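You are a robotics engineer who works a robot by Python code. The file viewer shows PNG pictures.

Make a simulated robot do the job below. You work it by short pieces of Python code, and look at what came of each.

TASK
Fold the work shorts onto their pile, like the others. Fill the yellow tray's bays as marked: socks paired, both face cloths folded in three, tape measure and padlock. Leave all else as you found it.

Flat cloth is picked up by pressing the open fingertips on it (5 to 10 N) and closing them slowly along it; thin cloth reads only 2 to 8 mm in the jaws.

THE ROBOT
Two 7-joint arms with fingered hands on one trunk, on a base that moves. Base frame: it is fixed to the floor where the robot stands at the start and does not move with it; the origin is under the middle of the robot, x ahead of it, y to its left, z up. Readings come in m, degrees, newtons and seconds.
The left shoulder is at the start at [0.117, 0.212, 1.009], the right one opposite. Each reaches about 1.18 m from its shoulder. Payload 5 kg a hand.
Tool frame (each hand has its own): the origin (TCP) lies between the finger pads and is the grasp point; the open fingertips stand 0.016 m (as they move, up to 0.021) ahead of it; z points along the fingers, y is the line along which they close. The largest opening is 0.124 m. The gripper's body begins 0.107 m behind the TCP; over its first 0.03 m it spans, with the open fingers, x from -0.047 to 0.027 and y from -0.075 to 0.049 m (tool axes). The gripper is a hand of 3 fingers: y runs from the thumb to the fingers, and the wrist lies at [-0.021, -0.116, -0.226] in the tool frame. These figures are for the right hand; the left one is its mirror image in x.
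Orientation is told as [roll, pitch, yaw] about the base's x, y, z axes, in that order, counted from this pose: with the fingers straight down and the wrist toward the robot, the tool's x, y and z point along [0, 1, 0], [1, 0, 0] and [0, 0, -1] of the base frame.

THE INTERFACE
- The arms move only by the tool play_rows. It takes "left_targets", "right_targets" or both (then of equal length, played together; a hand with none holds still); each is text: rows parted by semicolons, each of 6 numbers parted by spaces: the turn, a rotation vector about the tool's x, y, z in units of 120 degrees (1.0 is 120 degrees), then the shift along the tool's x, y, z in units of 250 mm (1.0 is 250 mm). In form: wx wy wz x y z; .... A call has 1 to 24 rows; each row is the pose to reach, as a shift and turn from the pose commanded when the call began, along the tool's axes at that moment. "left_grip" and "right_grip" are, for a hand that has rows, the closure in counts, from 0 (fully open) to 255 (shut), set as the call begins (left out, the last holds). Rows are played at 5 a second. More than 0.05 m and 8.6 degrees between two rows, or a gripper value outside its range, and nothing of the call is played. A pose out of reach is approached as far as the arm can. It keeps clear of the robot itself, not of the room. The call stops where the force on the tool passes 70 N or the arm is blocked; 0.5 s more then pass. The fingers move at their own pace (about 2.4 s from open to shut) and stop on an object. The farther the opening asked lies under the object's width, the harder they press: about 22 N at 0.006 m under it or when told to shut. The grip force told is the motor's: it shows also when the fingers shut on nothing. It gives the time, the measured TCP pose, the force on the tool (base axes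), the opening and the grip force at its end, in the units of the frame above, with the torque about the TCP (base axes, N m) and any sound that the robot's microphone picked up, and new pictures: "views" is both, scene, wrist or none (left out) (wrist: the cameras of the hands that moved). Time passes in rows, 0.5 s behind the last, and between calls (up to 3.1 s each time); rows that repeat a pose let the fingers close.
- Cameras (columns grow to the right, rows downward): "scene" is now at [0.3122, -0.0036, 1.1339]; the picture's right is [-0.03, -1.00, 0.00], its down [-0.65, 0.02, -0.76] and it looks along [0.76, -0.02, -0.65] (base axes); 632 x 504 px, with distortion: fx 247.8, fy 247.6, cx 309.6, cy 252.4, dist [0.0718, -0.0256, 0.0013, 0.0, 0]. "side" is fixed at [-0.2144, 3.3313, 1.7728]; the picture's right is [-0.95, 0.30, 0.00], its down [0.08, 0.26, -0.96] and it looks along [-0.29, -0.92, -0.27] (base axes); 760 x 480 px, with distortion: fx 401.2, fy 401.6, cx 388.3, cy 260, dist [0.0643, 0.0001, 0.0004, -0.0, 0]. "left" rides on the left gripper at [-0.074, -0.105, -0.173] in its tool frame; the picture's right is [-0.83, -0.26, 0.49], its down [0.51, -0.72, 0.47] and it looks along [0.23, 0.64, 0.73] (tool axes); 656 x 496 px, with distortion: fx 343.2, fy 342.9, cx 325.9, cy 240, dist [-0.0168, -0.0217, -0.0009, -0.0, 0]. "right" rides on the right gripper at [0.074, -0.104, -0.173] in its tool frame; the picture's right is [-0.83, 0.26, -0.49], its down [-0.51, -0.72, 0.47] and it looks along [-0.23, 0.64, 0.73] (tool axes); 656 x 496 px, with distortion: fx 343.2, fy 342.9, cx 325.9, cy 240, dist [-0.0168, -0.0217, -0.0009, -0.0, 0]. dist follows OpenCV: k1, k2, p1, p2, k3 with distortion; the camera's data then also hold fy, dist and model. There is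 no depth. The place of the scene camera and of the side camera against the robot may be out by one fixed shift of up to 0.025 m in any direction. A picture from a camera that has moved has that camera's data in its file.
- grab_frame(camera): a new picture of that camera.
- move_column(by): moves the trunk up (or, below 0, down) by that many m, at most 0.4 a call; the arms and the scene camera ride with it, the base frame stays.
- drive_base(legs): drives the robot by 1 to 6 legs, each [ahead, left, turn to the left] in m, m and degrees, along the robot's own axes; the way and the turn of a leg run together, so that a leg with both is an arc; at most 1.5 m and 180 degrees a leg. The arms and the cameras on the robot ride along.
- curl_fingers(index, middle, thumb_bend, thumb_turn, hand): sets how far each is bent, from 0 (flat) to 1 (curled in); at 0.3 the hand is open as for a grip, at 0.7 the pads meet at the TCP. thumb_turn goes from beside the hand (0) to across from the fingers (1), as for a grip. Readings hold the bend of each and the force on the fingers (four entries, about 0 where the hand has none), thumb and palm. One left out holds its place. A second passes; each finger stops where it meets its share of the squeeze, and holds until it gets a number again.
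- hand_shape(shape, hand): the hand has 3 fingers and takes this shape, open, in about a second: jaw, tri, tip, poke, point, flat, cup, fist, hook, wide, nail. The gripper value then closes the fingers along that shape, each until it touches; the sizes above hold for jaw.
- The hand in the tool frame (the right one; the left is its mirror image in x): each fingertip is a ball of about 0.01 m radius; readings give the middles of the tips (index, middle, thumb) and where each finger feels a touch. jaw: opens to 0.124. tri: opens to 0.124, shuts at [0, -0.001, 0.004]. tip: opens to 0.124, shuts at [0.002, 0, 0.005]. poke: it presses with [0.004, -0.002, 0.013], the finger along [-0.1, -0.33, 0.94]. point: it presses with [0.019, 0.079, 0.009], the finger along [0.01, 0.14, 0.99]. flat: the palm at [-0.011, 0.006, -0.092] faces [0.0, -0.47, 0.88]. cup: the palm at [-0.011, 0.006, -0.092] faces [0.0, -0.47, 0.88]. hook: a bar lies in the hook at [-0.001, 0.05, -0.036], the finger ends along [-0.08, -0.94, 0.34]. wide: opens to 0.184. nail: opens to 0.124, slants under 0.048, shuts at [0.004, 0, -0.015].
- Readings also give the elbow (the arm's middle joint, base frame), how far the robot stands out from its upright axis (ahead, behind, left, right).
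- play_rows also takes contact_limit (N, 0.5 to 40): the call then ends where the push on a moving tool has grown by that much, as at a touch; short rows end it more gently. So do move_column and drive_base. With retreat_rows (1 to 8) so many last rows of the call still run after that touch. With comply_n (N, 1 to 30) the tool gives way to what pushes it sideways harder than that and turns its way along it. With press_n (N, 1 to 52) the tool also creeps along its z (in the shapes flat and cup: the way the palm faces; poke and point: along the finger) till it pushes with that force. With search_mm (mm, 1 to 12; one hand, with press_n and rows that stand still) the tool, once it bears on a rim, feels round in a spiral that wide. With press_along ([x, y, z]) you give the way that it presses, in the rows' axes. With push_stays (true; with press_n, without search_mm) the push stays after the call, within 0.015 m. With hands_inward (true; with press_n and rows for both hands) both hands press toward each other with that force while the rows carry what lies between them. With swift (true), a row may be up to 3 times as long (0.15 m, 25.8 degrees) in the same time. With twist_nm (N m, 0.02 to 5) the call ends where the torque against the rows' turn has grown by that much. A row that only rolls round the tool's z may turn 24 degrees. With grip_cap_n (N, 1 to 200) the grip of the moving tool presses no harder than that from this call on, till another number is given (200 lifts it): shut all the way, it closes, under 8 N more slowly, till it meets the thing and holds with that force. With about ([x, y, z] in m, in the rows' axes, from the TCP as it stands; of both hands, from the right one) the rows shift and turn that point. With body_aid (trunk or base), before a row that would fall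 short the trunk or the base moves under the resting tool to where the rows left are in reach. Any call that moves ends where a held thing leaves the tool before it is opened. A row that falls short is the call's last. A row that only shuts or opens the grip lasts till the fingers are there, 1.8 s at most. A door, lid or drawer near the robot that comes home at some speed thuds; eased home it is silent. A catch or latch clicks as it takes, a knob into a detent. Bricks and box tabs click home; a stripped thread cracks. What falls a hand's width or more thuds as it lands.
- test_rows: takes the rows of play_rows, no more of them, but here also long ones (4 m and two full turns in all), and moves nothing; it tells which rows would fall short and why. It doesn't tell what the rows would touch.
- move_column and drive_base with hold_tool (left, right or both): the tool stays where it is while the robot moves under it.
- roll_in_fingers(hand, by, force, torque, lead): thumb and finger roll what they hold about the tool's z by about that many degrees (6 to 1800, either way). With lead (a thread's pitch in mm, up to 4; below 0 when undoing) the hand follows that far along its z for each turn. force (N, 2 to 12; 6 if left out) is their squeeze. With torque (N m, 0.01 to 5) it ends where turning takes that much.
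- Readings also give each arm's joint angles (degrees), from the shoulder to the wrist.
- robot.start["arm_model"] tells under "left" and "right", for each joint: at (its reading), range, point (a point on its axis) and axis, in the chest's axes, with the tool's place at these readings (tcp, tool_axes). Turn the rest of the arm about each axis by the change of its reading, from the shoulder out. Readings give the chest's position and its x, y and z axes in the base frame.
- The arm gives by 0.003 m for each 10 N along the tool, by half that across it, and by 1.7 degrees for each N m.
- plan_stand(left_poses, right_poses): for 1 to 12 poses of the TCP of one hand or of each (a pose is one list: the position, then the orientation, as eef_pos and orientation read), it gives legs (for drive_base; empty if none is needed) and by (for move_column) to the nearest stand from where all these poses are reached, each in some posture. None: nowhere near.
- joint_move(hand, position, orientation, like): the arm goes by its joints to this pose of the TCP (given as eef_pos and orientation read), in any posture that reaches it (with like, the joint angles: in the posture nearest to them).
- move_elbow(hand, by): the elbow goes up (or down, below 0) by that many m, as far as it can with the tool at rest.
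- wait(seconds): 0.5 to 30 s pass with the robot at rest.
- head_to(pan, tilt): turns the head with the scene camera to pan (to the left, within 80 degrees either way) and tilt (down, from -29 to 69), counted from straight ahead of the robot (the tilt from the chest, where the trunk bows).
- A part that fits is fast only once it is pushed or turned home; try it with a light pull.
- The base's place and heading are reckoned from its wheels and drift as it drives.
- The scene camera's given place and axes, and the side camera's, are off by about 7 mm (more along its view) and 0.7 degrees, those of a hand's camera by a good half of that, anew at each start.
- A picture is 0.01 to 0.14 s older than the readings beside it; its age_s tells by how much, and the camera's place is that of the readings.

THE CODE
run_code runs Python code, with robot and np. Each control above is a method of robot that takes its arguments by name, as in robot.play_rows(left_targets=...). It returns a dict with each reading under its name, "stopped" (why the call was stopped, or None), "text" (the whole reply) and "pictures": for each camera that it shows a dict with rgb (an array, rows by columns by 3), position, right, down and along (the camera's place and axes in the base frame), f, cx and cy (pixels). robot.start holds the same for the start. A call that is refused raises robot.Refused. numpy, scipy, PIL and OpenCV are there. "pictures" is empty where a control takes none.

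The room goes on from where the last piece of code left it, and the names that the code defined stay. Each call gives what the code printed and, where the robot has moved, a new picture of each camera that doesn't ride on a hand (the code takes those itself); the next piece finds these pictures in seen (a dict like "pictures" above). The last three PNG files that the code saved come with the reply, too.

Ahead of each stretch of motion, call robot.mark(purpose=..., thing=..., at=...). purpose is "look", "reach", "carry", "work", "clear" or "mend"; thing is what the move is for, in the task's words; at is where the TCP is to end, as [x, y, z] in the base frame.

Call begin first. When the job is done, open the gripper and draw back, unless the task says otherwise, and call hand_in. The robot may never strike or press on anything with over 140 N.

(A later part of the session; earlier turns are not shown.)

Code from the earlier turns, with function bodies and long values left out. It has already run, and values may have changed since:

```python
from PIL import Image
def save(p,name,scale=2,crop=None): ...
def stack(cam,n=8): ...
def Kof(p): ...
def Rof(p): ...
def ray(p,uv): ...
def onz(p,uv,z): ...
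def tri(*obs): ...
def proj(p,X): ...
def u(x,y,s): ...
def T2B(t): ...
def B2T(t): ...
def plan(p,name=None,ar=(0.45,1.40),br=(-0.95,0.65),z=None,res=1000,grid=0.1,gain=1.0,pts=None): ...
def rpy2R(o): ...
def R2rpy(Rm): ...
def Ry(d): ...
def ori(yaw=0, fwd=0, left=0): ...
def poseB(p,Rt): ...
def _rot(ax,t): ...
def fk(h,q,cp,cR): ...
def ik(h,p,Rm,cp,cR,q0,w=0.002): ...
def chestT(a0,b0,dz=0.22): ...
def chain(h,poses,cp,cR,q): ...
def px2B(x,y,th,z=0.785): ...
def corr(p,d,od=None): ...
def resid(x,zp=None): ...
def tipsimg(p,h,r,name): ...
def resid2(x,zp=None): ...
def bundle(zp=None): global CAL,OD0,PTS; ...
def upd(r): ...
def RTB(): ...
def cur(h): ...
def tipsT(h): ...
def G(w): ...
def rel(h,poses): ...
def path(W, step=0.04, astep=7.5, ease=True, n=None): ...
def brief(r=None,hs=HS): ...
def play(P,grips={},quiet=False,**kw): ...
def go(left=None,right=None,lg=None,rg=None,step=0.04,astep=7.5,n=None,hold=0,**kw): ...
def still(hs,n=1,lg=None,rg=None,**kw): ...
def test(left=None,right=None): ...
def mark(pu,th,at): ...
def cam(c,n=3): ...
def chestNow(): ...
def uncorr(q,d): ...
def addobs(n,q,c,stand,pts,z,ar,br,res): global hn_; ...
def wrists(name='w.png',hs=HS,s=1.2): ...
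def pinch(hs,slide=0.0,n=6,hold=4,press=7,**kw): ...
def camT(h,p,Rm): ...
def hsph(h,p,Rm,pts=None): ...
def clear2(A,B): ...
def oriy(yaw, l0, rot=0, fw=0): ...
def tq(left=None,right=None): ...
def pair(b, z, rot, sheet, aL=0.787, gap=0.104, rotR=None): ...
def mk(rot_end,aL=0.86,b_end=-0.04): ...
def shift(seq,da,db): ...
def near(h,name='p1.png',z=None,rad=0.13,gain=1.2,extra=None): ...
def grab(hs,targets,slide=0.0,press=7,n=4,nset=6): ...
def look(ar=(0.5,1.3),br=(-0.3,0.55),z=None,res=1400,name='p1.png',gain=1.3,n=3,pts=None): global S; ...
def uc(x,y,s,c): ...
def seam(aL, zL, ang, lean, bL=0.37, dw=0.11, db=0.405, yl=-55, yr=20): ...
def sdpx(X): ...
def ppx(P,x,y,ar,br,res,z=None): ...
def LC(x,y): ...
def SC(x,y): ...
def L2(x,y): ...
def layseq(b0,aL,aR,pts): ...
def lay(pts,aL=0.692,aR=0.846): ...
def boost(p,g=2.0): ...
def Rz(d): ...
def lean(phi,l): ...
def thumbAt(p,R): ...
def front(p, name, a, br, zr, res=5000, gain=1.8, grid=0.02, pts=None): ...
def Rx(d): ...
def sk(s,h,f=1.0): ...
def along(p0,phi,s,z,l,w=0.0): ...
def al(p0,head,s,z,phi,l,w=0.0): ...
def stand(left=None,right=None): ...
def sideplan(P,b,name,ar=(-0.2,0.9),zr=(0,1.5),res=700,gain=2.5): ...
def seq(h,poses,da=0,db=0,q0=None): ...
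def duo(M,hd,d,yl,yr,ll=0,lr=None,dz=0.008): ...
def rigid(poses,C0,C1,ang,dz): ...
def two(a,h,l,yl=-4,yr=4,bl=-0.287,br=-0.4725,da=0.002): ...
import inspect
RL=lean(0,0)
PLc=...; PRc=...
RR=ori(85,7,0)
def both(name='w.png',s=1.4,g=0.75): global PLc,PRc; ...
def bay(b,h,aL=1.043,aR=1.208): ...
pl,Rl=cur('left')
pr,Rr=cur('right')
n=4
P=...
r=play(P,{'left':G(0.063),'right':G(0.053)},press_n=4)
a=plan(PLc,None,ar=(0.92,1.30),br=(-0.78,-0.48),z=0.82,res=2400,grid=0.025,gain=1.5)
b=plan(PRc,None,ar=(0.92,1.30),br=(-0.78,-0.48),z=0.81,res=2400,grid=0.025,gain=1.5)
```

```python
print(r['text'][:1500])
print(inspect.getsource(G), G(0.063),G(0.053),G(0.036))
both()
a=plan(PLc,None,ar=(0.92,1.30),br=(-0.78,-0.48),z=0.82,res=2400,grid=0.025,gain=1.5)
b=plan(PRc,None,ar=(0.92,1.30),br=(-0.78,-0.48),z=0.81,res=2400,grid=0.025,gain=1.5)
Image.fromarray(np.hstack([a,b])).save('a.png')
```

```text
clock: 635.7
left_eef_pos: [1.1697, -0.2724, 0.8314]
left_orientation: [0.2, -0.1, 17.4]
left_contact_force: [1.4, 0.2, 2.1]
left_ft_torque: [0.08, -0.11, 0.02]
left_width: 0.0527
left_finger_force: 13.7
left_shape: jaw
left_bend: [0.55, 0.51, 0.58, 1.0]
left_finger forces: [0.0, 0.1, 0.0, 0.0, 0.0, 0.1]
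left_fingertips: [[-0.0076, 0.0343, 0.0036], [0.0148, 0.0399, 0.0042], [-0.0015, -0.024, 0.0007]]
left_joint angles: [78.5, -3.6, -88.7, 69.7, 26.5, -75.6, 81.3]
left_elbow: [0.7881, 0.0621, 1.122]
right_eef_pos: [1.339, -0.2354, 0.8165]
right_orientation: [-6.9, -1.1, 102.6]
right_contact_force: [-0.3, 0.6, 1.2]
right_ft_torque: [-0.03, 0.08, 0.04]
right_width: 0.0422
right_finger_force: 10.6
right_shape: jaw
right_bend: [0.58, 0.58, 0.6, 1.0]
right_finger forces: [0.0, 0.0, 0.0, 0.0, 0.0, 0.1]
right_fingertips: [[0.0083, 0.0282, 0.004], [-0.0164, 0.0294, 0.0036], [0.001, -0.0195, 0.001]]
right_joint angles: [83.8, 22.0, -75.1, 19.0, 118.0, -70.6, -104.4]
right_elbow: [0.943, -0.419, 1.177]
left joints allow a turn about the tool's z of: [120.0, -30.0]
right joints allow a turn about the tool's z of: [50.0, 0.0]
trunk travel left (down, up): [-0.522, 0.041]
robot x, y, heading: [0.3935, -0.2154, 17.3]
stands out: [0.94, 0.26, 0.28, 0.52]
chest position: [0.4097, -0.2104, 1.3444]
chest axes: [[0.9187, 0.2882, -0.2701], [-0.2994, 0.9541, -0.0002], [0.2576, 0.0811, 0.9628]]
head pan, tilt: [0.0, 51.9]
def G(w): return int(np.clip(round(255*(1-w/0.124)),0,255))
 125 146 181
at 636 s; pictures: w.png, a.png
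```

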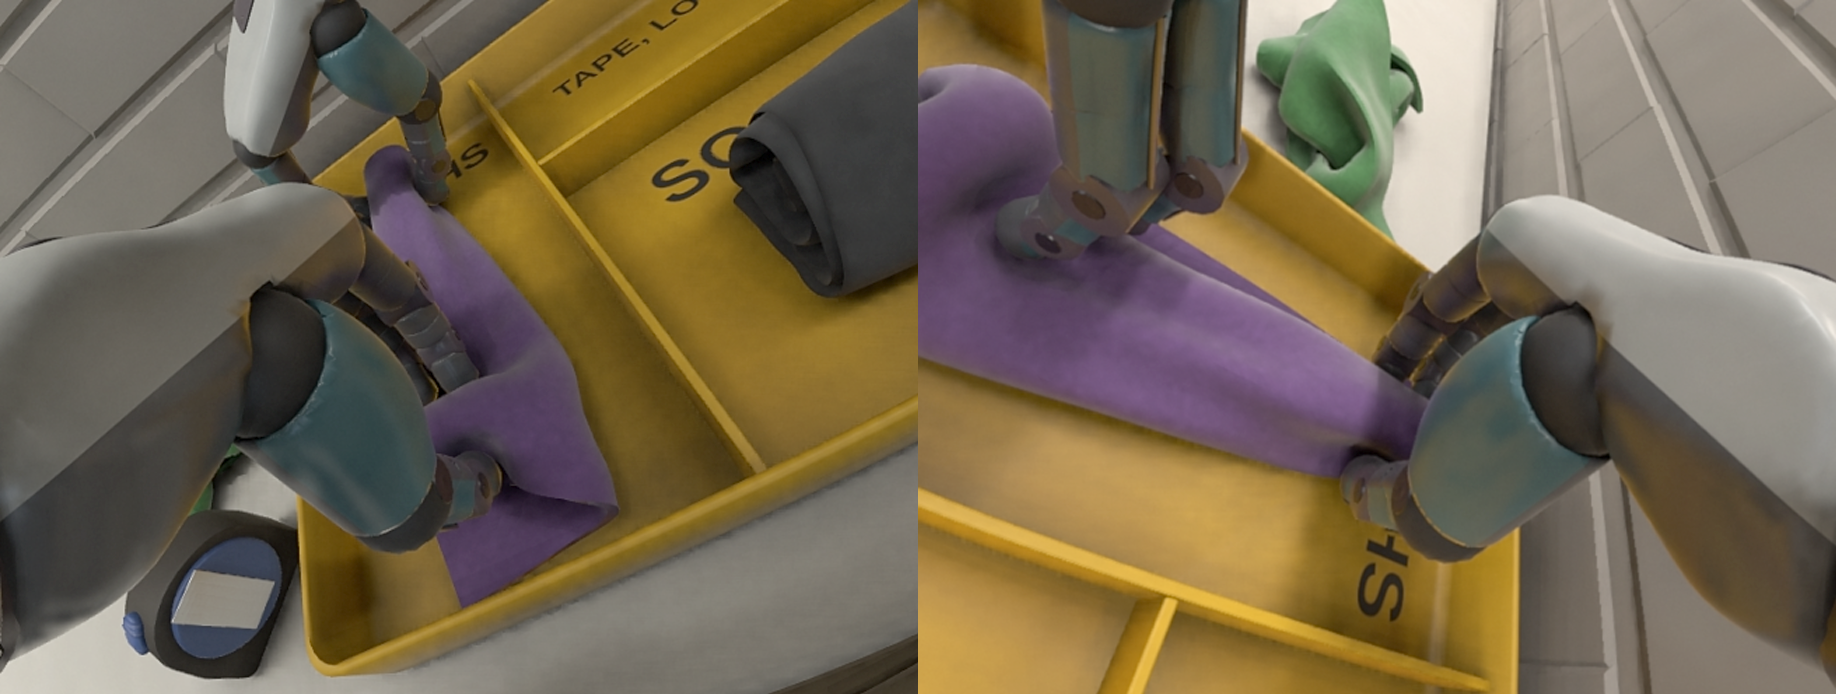

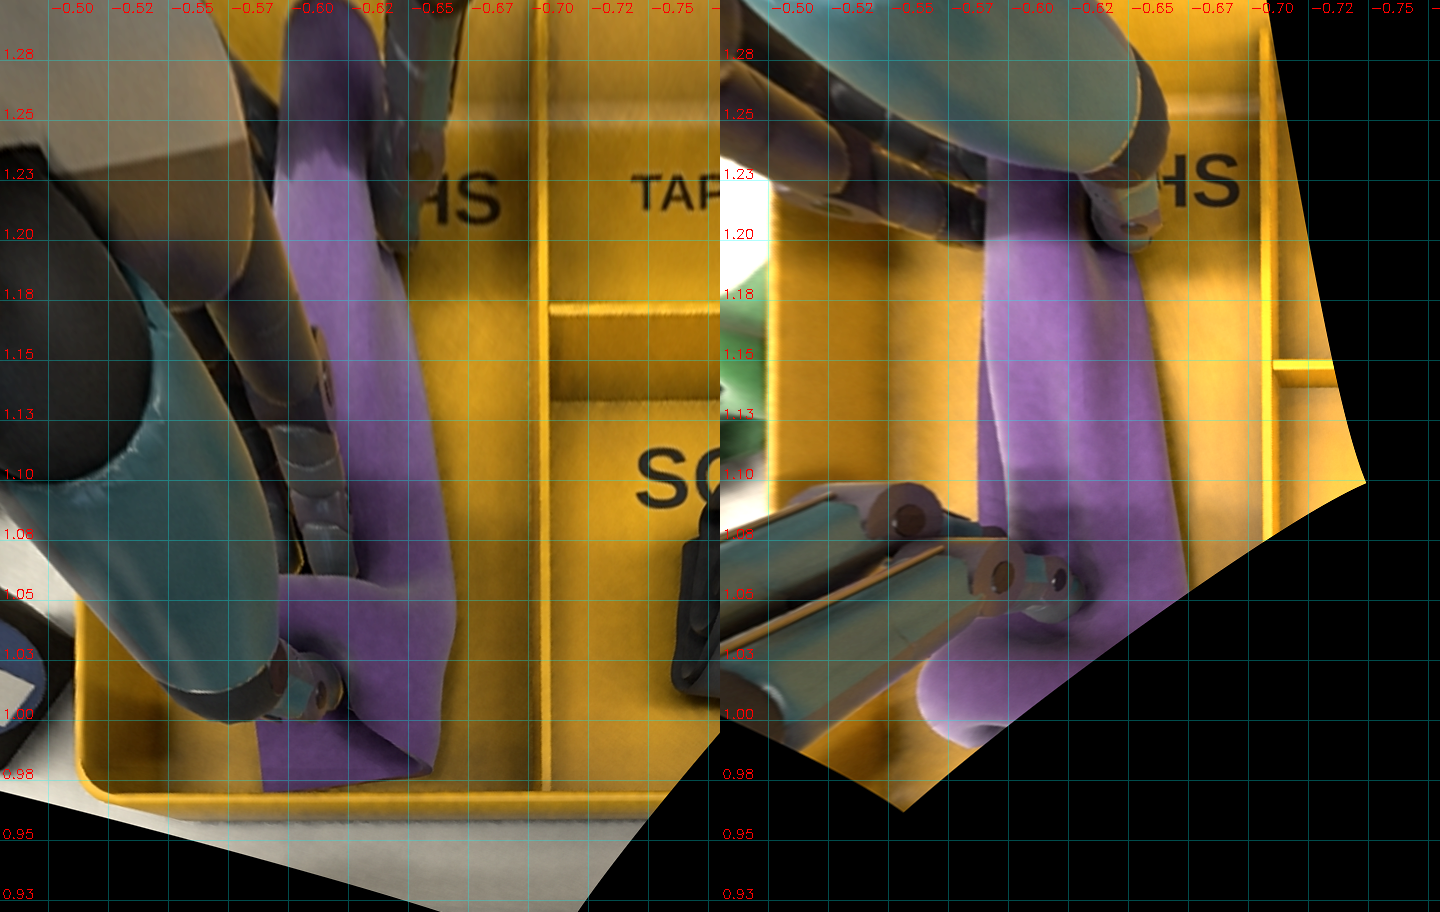

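```python
mark('clear','purple face cloth',[1.03,-0.61,0.90])
pl,Rl=cur('left');pr,Rr=cur('right')
for k in range(2):
    r=go(left=[([1.03,-0.61,0.90],RL)],right=[([1.205,-0.627,0.89],RR)],step=0.02,**(dict(lg=G(0.066),rg=G(0.058)) if k==0 else {}))
    if not r['stopped']: break
both()
a=plan(PLc,None,ar=(0.92,1.30),br=(-0.78,-0.48),z=0.82,res=2400,grid=0.025,gain=1.5)
b=plan(PRc,None,ar=(0.92,1.30),br=(-0.78,-0.48),z=0.81,res=2400,grid=0.025,gain=1.5)
Image.fromarray(np.hstack([a,b])).save('a.png')
```

```text
L [ 1.0301 -0.6099  0.8991] z [-0. -0. -1.] y [ 1.  0. -0.] w 0.0649 gf 0.1 F [-0.3 -0.  -0.3] ff [0.0, 0.1, 0.1, 0.0, 0.0, 0.0] q [ 82  -2 -86  76  29 -81  81] elb [ 0.78 -0.16  1.15]
R [ 1.206  -0.6273  0.8891] z [ 0.12 -0.   -0.99] y [0.09 1.   0.01] w 0.0575 gf 0.0 F [ 0.6  0.3 -0.1] ff [0.1, 0.2, 0.0, 0.0, 0.0, 0.1] q [ 86  30 -75  37 114 -70 -92] elb [ 0.76 -0.75  1.2 ]
  > left joints allow a turn about the tool's z of: [130.0, -20.0]
  > right joints allow a turn about the tool's z of: [50.0, -10.0]
at 638 s; pictures: scene, side, w.png, a.png
```

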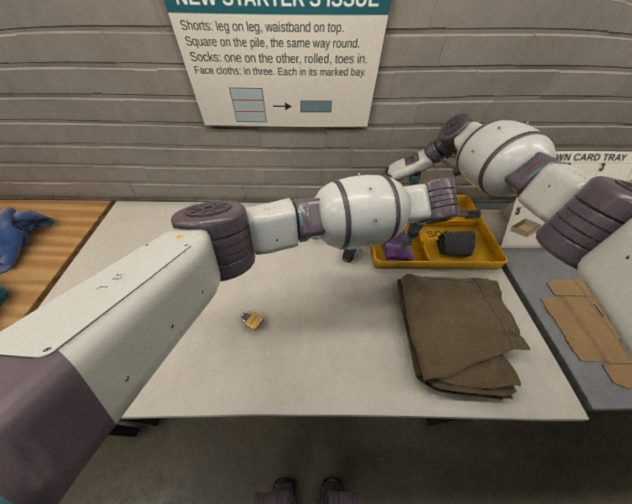

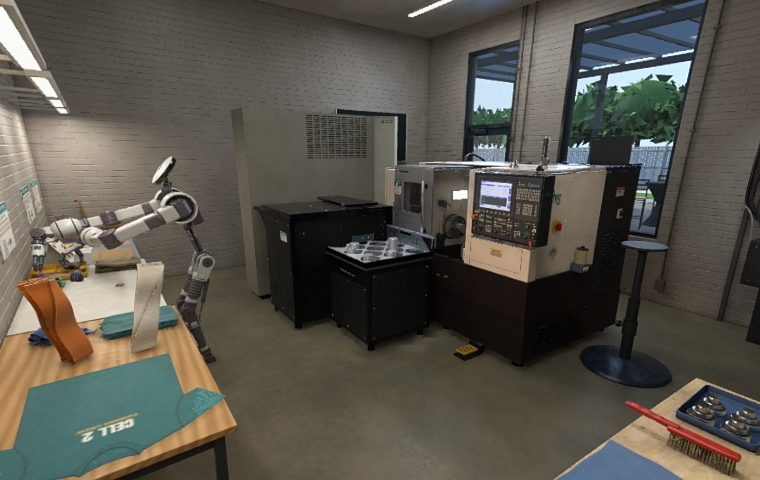

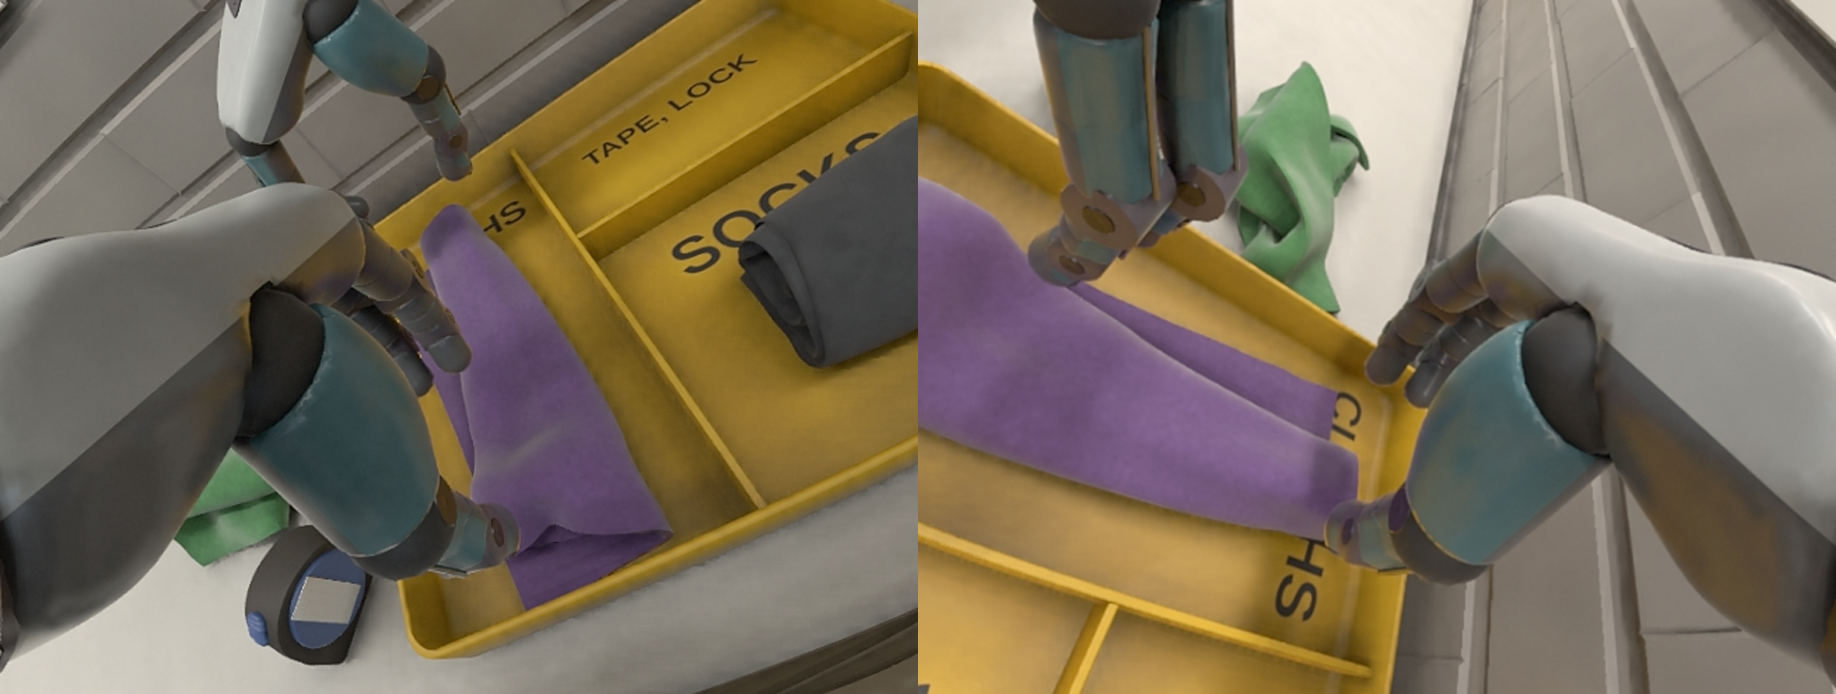

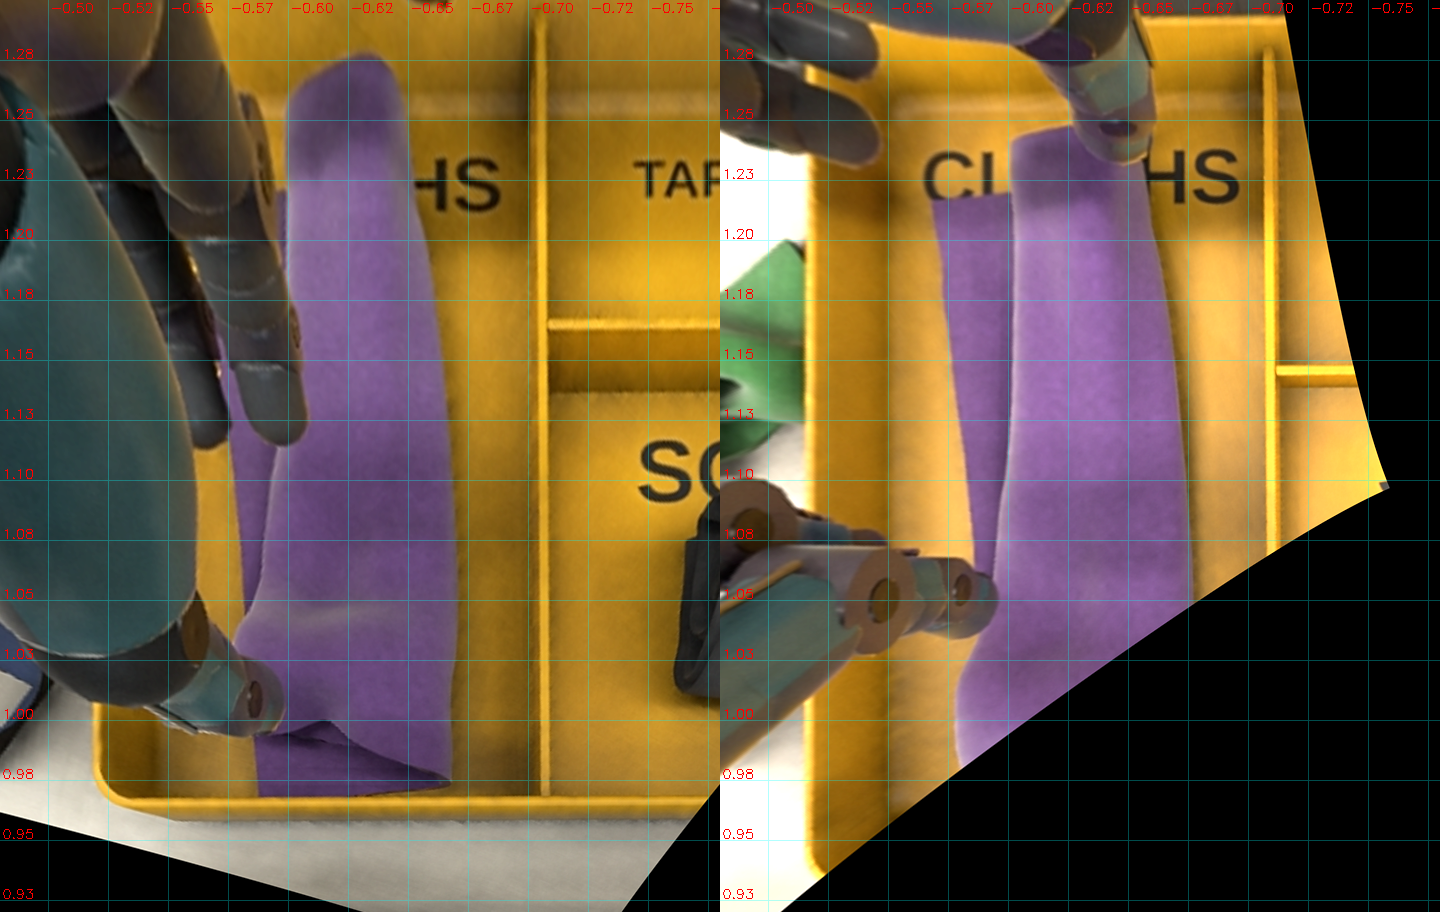

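```python
def LL(l=0,f=0): return ori(-90,f,l)
def RRo(l=0,f=0): return ori(90,f,l)
Lp=[([1.01,-0.63,0.90],LL()),([1.01,-0.63,0.83],LL()),([0.9,-0.5,0.98],LL()),([0.70,-0.45,0.93],LL()),([0.70,-0.36,0.83],LL()),([0.70,-0.44,0.82],LL()),([0.7,-0.44,1.04],LL()),([1.01,-0.66,1.03],LL()),([1.01,-0.565,0.91],LL(10)),([1.01,-0.65,0.85],LL(22))]
Rp=[([1.2,-0.63,0.82],RRo(0,3)),([1.1,-0.5,0.97],RRo()),([0.90,-0.45,0.92],RRo()),([0.90,-0.36,0.82],RRo()),([0.90,-0.44,0.81],RRo()),([0.9,-0.44,1.03],RRo()),([1.21,-0.66,1.02],RRo()),([1.21,-0.565,0.90],RRo(10)),([1.21,-0.65,0.84],RRo(22))]
for da,db in ((0,0),(0.04,-0.15),(0.05,-0.25)):
    print(da,db); print(seq('left',Lp,da,db)); print(seq('right',Rp,da,db))
```

```text
0 0
[ 1.01 -0.63  0.9 ] e=0mm 0deg q=[ 82   0 -79  63  84 -57 -35] elb=[ 0.79 -0.14  1.15]
[ 1.01 -0.63  0.83] e=0mm 0deg q=[ 78  -1 -79  57  84 -54 -41] elb=[ 0.77 -0.16  1.12]
[ 0.9  -0.5   0.98] e=0mm 0deg q=[ 83  22 -78 100  80 -61 -17] elb=[0.77 0.03 1.17]
[ 0.7  -0.45  0.93] e=0mm 0deg q=[ 73  32 -83 128  60 -61   3] elb=[0.71 0.11 1.11]
[ 0.7  -0.36  0.83] e=0mm 0deg q=[ 67  43 -88 125  58 -50  -9] elb=[0.64 0.19 1.1 ]
[ 0.7  -0.44  0.82] e=0mm 0deg q=[ 66  33 -88 121  53 -53  -3] elb=[0.67 0.12 1.07]
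[ 0.7  -0.44  1.04] e=0mm 0deg q=[ 81  32 -77 133  70 -67   7] elb=[0.74 0.11 1.17]
[ 1.01 -0.66  1.03] e=0mm 0deg q=[ 88  -2 -73  66  84 -65 -29] elb=[ 0.81 -0.17  1.21]
[ 1.01 -0.56  0.91] e=0mm 0deg q=[ 84   4 -79  68  80 -66 -31] elb=[ 0.8  -0.11  1.17]
[ 1.01 -0.65  0.85] e=0mm 0deg q=[ 85 -16 -85  41  77 -69 -35] elb=[ 0.77 -0.28  1.18]
[ 1.2  -0.63  0.82] e=7mm 1deg q=[  86   17  -75    9  115  -78 -110] elb=[ 0.79 -0.64  1.19]
[ 1.1  -0.5   0.97] e=0mm 0deg q=[ 89  39 -78  71 111 -69 -67] elb=[ 0.73 -0.81  1.23]
[ 0.9  -0.45  0.92] e=0mm 0deg q=[ 82  53 -83 107  99 -54 -46] elb=[ 0.64 -0.9   1.22]
[ 0.9  -0.36  0.82] e=0mm 0deg q=[ 77  42 -88 100  90 -47 -42] elb=[ 0.68 -0.83  1.16]
[ 0.9  -0.44  0.81] e=0mm 0deg q=[ 75  49 -86 100  96 -47 -52] elb=[ 0.64 -0.87  1.17]
[ 0.9  -0.44  1.03] e=0mm 0deg q=[ 90  54 -80 111 103 -60 -40] elb=[ 0.65 -0.9   1.26]
[ 1.21 -0.66  1.02] e=0mm 0deg q=[ 98  23 -76  18 114 -91 -97] elb=[ 0.8  -0.69  1.28]
[ 1.21 -0.56  0.9 ] e=6mm 1deg q=[  89   15  -70    9  119  -85 -105] elb=[ 0.8  -0.63  1.22]
[ 1.21 -0.65  0.84] e=41mm 7deg q=[  84   22  -67    9  129  -86 -114] elb=[ 0.77 -0.68  1.18]
0.04 -0.15
[ 1.01 -0.63  0.9 ] e=0mm 0deg q=[ 84  21 -85  86  88 -53 -31] elb=[ 0.82 -0.13  1.17]
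[ 1.01 -0.63  0.83] e=0mm 0deg q=[ 79  19 -86  81  87 -50 -36] elb=[ 0.81 -0.14  1.13]
[ 0.9  -0.5   0.98] e=0mm 0deg q=[ 86  41 -83 114  87 -55 -22] elb=[0.75 0.02 1.21]
[ 0.7  -0.45  0.93] e=0mm 0deg q=[ 75  54 -88 140  64 -52  -5] elb=[0.66 0.1  1.18]
[ 0.7  -0.36  0.83] e=0mm 0deg q=[ 69  64 -94 133  67 -40 -24] elb=[0.58 0.15 1.19]
[ 0.7  -0.44  0.82] e=0mm 0deg q=[ 67  53 -93 131  57 -44 -12] elb=[0.63 0.1  1.14]
[ 0.7  -0.44  1.04] e=9mm 1deg q=[ 84  55 -79 143  81 -58  -5] elb=[0.67 0.11 1.23]
[ 1.01 -0.66  1.03] e=0mm 0deg q=[ 90  18 -78  89  89 -62 -24] elb=[ 0.84 -0.15  1.22]
[ 1.01 -0.56  0.91] e=0mm 0deg q=[ 86  24 -85  89  84 -63 -28] elb=[ 0.82 -0.1   1.19]
[ 1.01 -0.65  0.85] e=0mm 0deg q=[ 87   8 -91  75  78 -67 -23] elb=[ 0.84 -0.23  1.18]
[ 1.2  -0.63  0.82] e=0mm 0deg q=[ 82  26 -79  46 111 -64 -84] elb=[ 0.8  -0.86  1.16]
[ 1.1  -0.5   0.97] e=0mm 0deg q=[ 90  33 -83  80 105 -61 -51] elb=[ 0.8  -0.91  1.23]
[ 0.9  -0.45  0.92] e=0mm 0deg q=[ 85  41 -89 111  86 -49 -25] elb=[ 0.75 -0.97  1.2 ]
[ 0.9  -0.36  0.82] e=0mm 0deg q=[ 79  29 -93 101  77 -44 -22] elb=[ 0.78 -0.88  1.14]
[ 0.9  -0.44  0.81] e=0mm 0deg q=[ 78  37 -93 103  81 -43 -29] elb=[ 0.74 -0.95  1.15]
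[ 0.9  -0.44  1.03] e=0mm 0deg q=[ 93  41 -85 115  91 -56 -20] elb=[ 0.76 -0.97  1.26]
[ 1.21 -0.66  1.02] e=0mm 0deg q=[ 93  31 -76  54 112 -77 -73] elb=[ 0.81 -0.9   1.26]
[ 1.21 -0.56  0.9 ] e=0mm 0deg q=[ 84  23 -72  45 117 -69 -82] elb=[ 0.81 -0.84  1.18]
[ 1.21 -0.65  0.84] e=0mm 0deg q=[  81   17  -64   18  126  -82 -106] elb=[ 0.82 -0.8   1.15]
0.05 -0.25
[ 1.01 -0.63  0.9 ] e=0mm 0deg q=[ 84  32 -86  93  92 -52 -36] elb=[ 0.8  -0.14  1.18]
[ 1.01 -0.63  0.83] e=0mm 0deg q=[ 80  30 -87  88  91 -49 -41] elb=[ 0.79 -0.16  1.15]
[ 0.9  -0.5   0.98] e=0mm 0deg q=[ 86  53 -83 117  94 -55 -32] elb=[ 0.7  -0.    1.24]
[ 0.7  -0.45  0.93] e=0mm 0deg q=[ 76  70 -90 142  75 -46 -22] elb=[0.57 0.07 1.24]
[ 0.7  -0.36  0.83] e=0mm 0deg q=[ 69  77 -95 131  83 -36 -46] elb=[0.51 0.09 1.25]
[ 0.7  -0.44  0.82] e=0mm 0deg q=[ 67  67 -94 132  68 -38 -28] elb=[0.57 0.06 1.2 ]
[ 0.7  -0.44  1.04] e=16mm 3deg q=[ 81  72 -77 143  95 -56 -26] elb=[0.57 0.08 1.27]
[ 1.01 -0.66  1.03] e=0mm 0deg q=[ 89  30 -78  97  93 -62 -28] elb=[ 0.82 -0.16  1.22]
[ 1.01 -0.56  0.91] e=0mm 0deg q=[ 85  34 -84  96  87 -62 -33] elb=[ 0.79 -0.12  1.2 ]
[ 1.01 -0.65  0.85] e=0mm 0deg q=[ 86  19 -91  85  78 -67 -24] elb=[ 0.83 -0.24  1.18]
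[ 1.2  -0.63  0.82] e=0mm 0deg q=[ 82  21 -80  50 108 -60 -76] elb=[ 0.82 -0.92  1.16]
[ 1.1  -0.5   0.97] e=0mm 0deg q=[ 91  24 -85  79 102 -58 -44] elb=[ 0.83 -0.95  1.23]
[ 0.9  -0.45  0.92] e=0mm 0deg q=[ 87  30 -92 108  79 -48 -14] elb=[ 0.81 -0.99  1.2 ]
[ 0.9  -0.36  0.82] e=0mm 0deg q=[ 81  18 -95  95  73 -44 -13] elb=[ 0.82 -0.9   1.14]
[ 0.9  -0.44  0.81] e=0mm 0deg q=[ 80  26 -96 100  75 -42 -18] elb=[ 0.8  -0.97  1.14]
[ 0.9  -0.44  1.03] e=0mm 0deg q=[ 95  29 -87 111  86 -54 -10] elb=[ 0.82 -0.99  1.25]
[ 1.21 -0.66  1.02] e=0mm 0deg q=[ 93  26 -77  58 109 -73 -65] elb=[ 0.83 -0.97  1.25]
[ 1.21 -0.56  0.9 ] e=0mm 0deg q=[ 83  18 -73  48 113 -64 -75] elb=[ 0.83 -0.9   1.17]
[ 1.21 -0.65  0.84] e=0mm 0deg q=[ 77  19 -64  35 123 -72 -95] elb=[ 0.81 -0.91  1.13]
at 638 s; pictures: none, as the robot has not moved
```

```python
mark('mend','purple face cloth: stand for refolding it',[1.206,-0.627,0.889])
r=upd(robot.drive_base(legs=[[0.04,-0.18,0]],hold_tool='both')); brief(r,['left','right']); print(chestNow()[0])
both()
a=plan(PLc,None,ar=(0.92,1.30),br=(-0.78,-0.48),z=0.811,res=2400,grid=0.025,gain=1.5)
b=plan(PRc,None,ar=(0.92,1.30),br=(-0.78,-0.48),z=0.801,res=2400,grid=0.025,gain=1.5)
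Image.fromarray(np.hstack([a,b])).save('a.png')
look(ar=(0.52,1.3),br=(-1.0,-0.1),res=1300,name='s.png');
```

```text
L [ 1.0283 -0.6139  0.8997] z [ 0. -0. -1.] y [1. 0. 0.] w 0.0649 gf 0.1 F [-0.3 -0.   0. ] ff [0.1, 0.0, 0.0, 0.0, 0.1, 0.0] q [ 80  20 -85 101  29 -84  82] elb [ 0.8  -0.16  1.14]
R [ 1.2044 -0.6319  0.8891] z [ 0.12 -0.01 -0.99] y [0.09 1.   0.  ] w 0.0575 gf 0.2 F [0.7 0.2 0.2] ff [0.0, 0.0, 0.0, 0.1, 0.0, 0.1] q [ 86  30 -81  60 108 -57 -70] elb [ 0.79 -0.93  1.2 ]
[ 0.3668 -0.5074  1.3437]
at 642 s; pictures: scene, side, w.png, a.png, s.png
```

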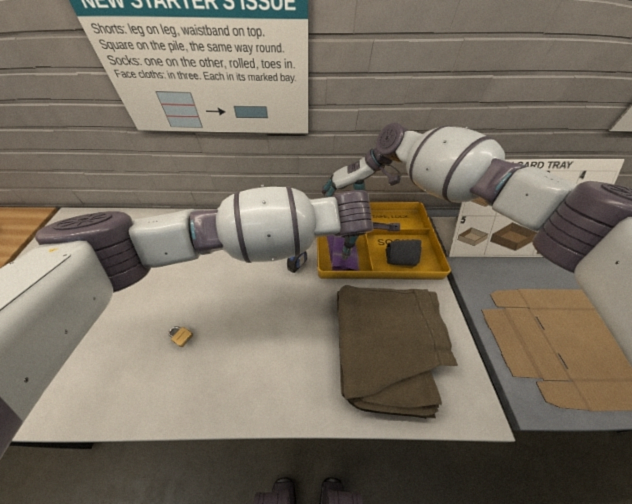

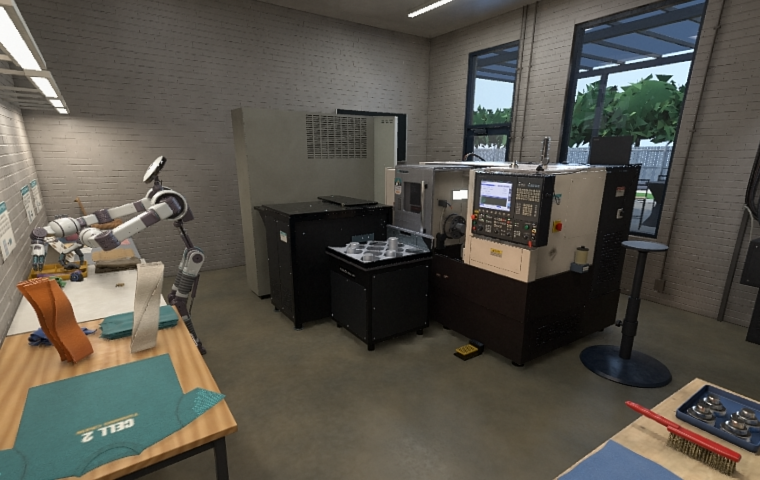

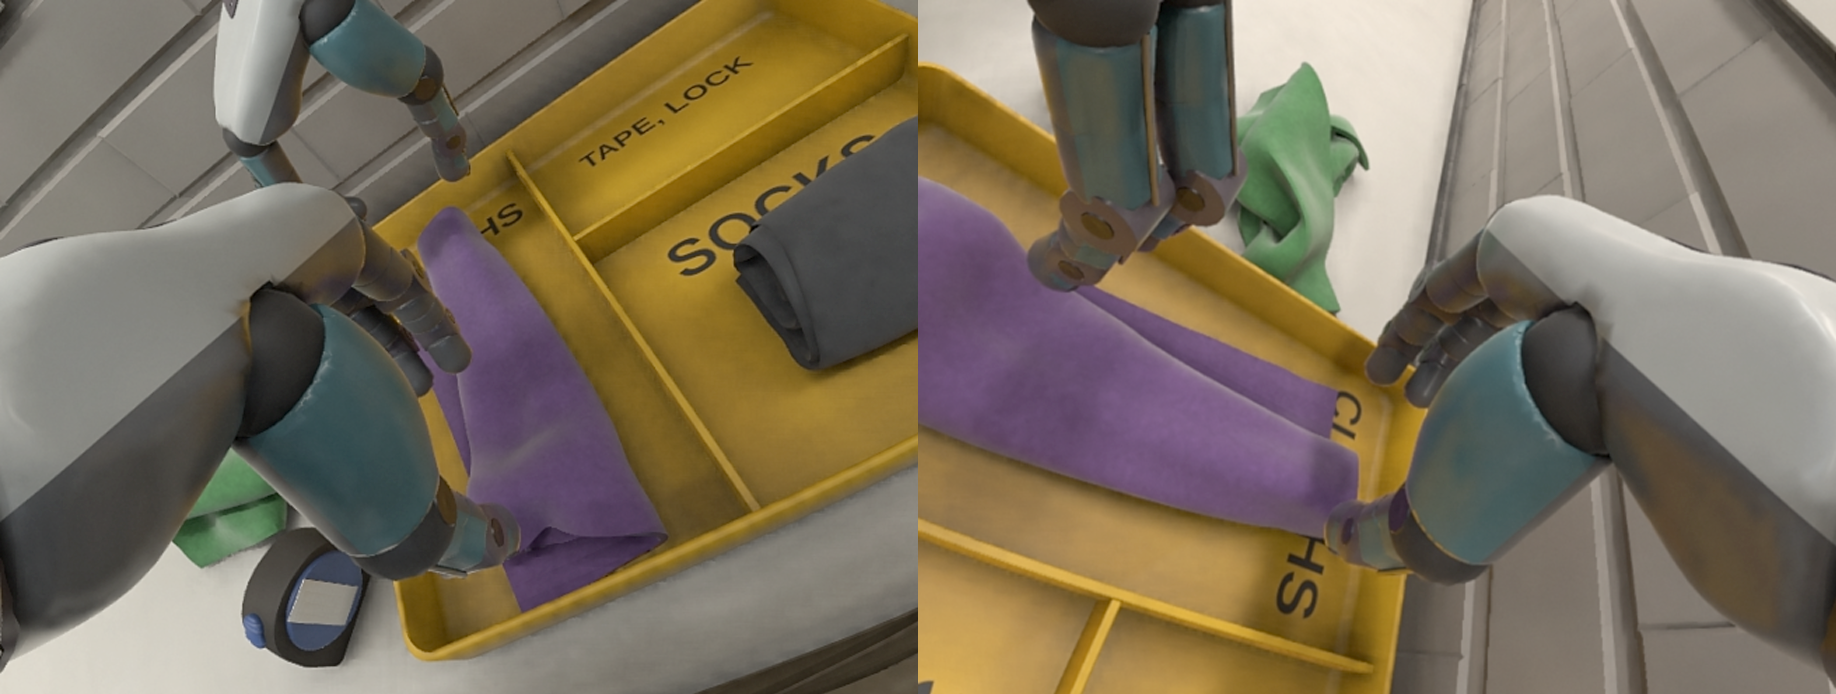

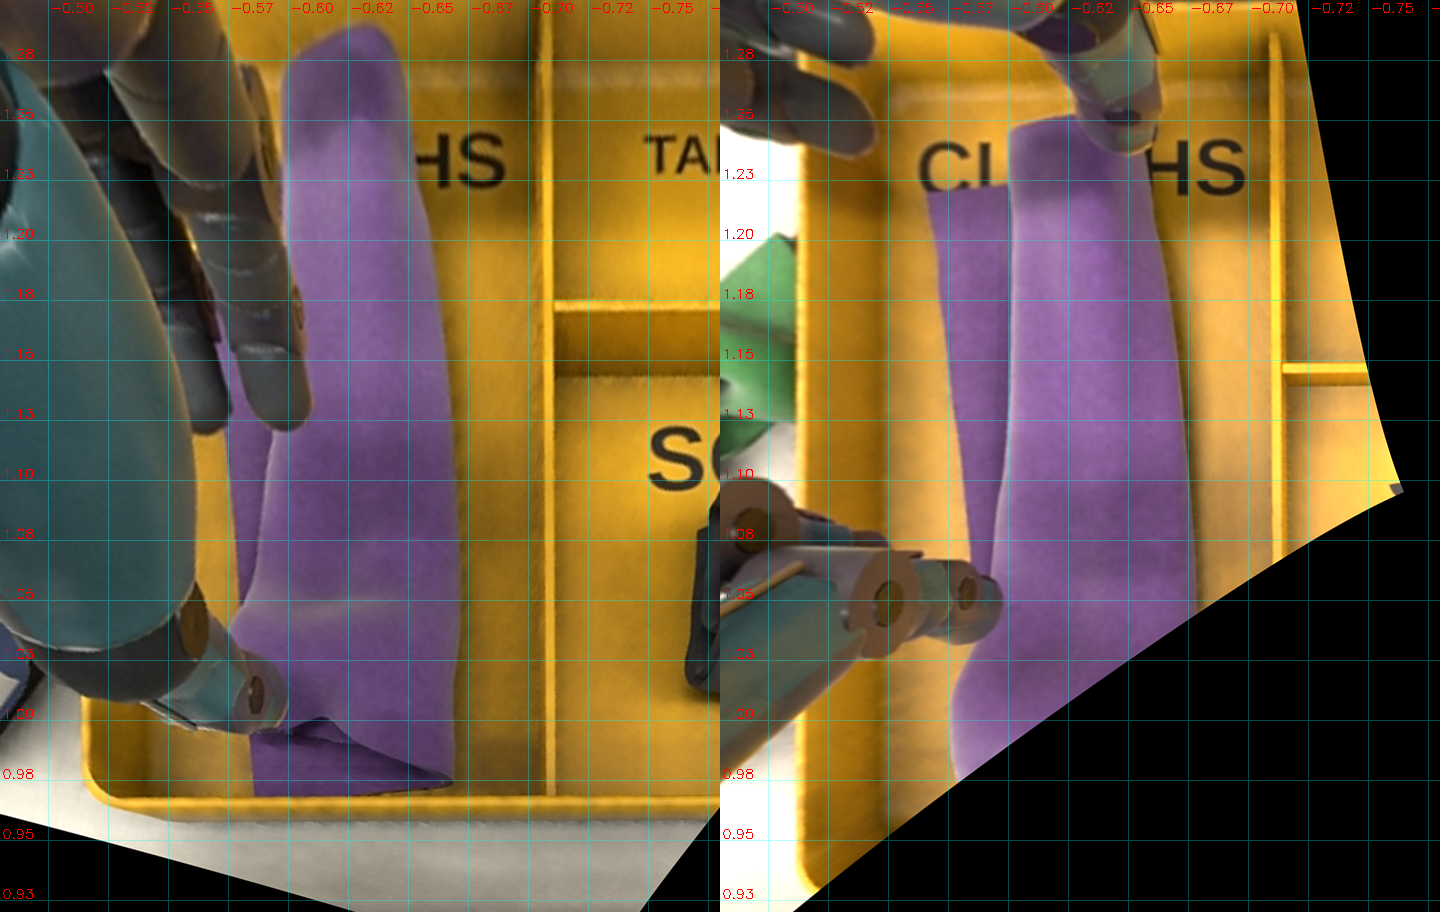

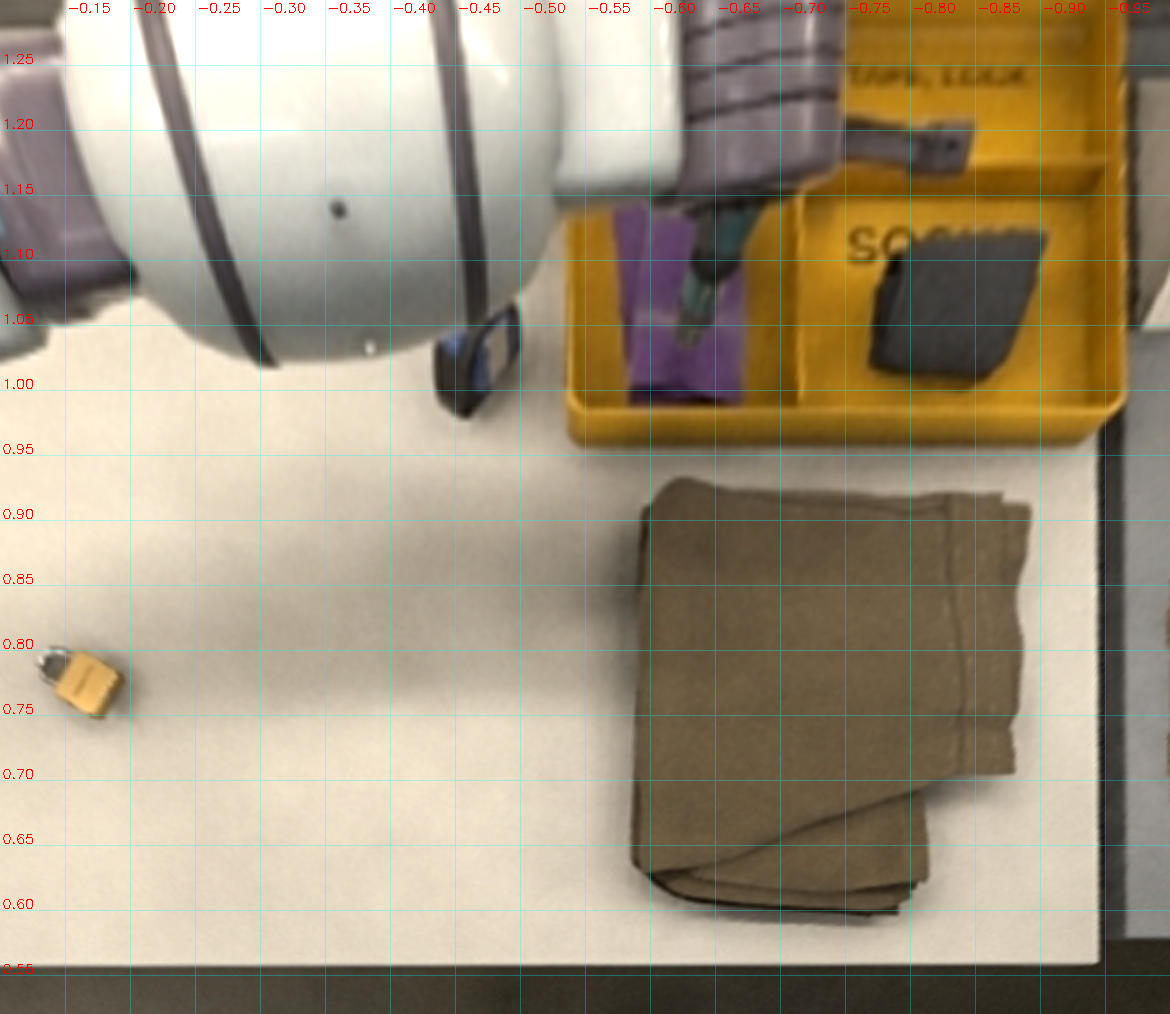

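```python
QL=ori(-90,0,0);QR=ori(90,0,0)
WL=[([1.03,-0.622,0.895],ori(-60)),([1.032,-0.628,0.865],QL),([1.032,-0.628,0.846],QL)]
WR=[([1.198,-0.632,0.885],ori(88,3)),([1.195,-0.632,0.862],QR),([1.195,-0.632,0.84],QR)]
t=tq(WL,WR);print(t)
def two_plans(name='a.png',ar=(0.92,1.30),br=(-0.78,-0.48),h=0.01,res=2400,zl=0.808,zr=0.798,gain=1.5):
    a=plan(PLc,None,ar=ar,br=br,z=zl+h,res=res,grid=0.025,gain=gain,pts=tipsT('left'))
    b=plan(PRc,None,ar=ar,br=br,z=zr+h,res=res,grid=0.025,gain=gain,pts=tipsT('right'))
    Image.fromarray(np.hstack([a,b])).save(name)
if 'short' not in t:
    mark('mend','purple face cloth: take it out to refold',[1.195,-0.632,0.826])
    go(left=WL,right=WR,lg=G(0.04),rg=G(0.054),step=0.02)
    both(); two_plans(h=0.02)
```

```text
every row is in reach
L [ 1.0322 -0.6282  0.8462] z [ 0.   -0.01 -1.  ] y [ 0.   -1.    0.01] w 0.0401 gf 0.1 F [ 0.  -0.3  0.5] ff [0.0, 0.0, 0.1, 0.0, 0.1, 0.0] q [ 85  22 -91  80  96 -47 -40] elb [ 0.81 -0.15  1.17]
R [ 1.1951 -0.632   0.8399] z [ 0.  0. -1.] y [0. 1. 0.] w 0.0544 gf 0.0 F [0.4 0.5 0.1] ff [0.1, 0.1, 0.0, 0.1, 0.1, 0.1] q [ 84  24 -79  46 112 -66 -80] elb [ 0.81 -0.88  1.17]
  > left joints allow a turn about the tool's z of: [110.0, -150.0]
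  > right joints allow a turn about the tool's z of: [70.0, -20.0]
at 646 s; pictures: scene, side, w.png, a.png
```

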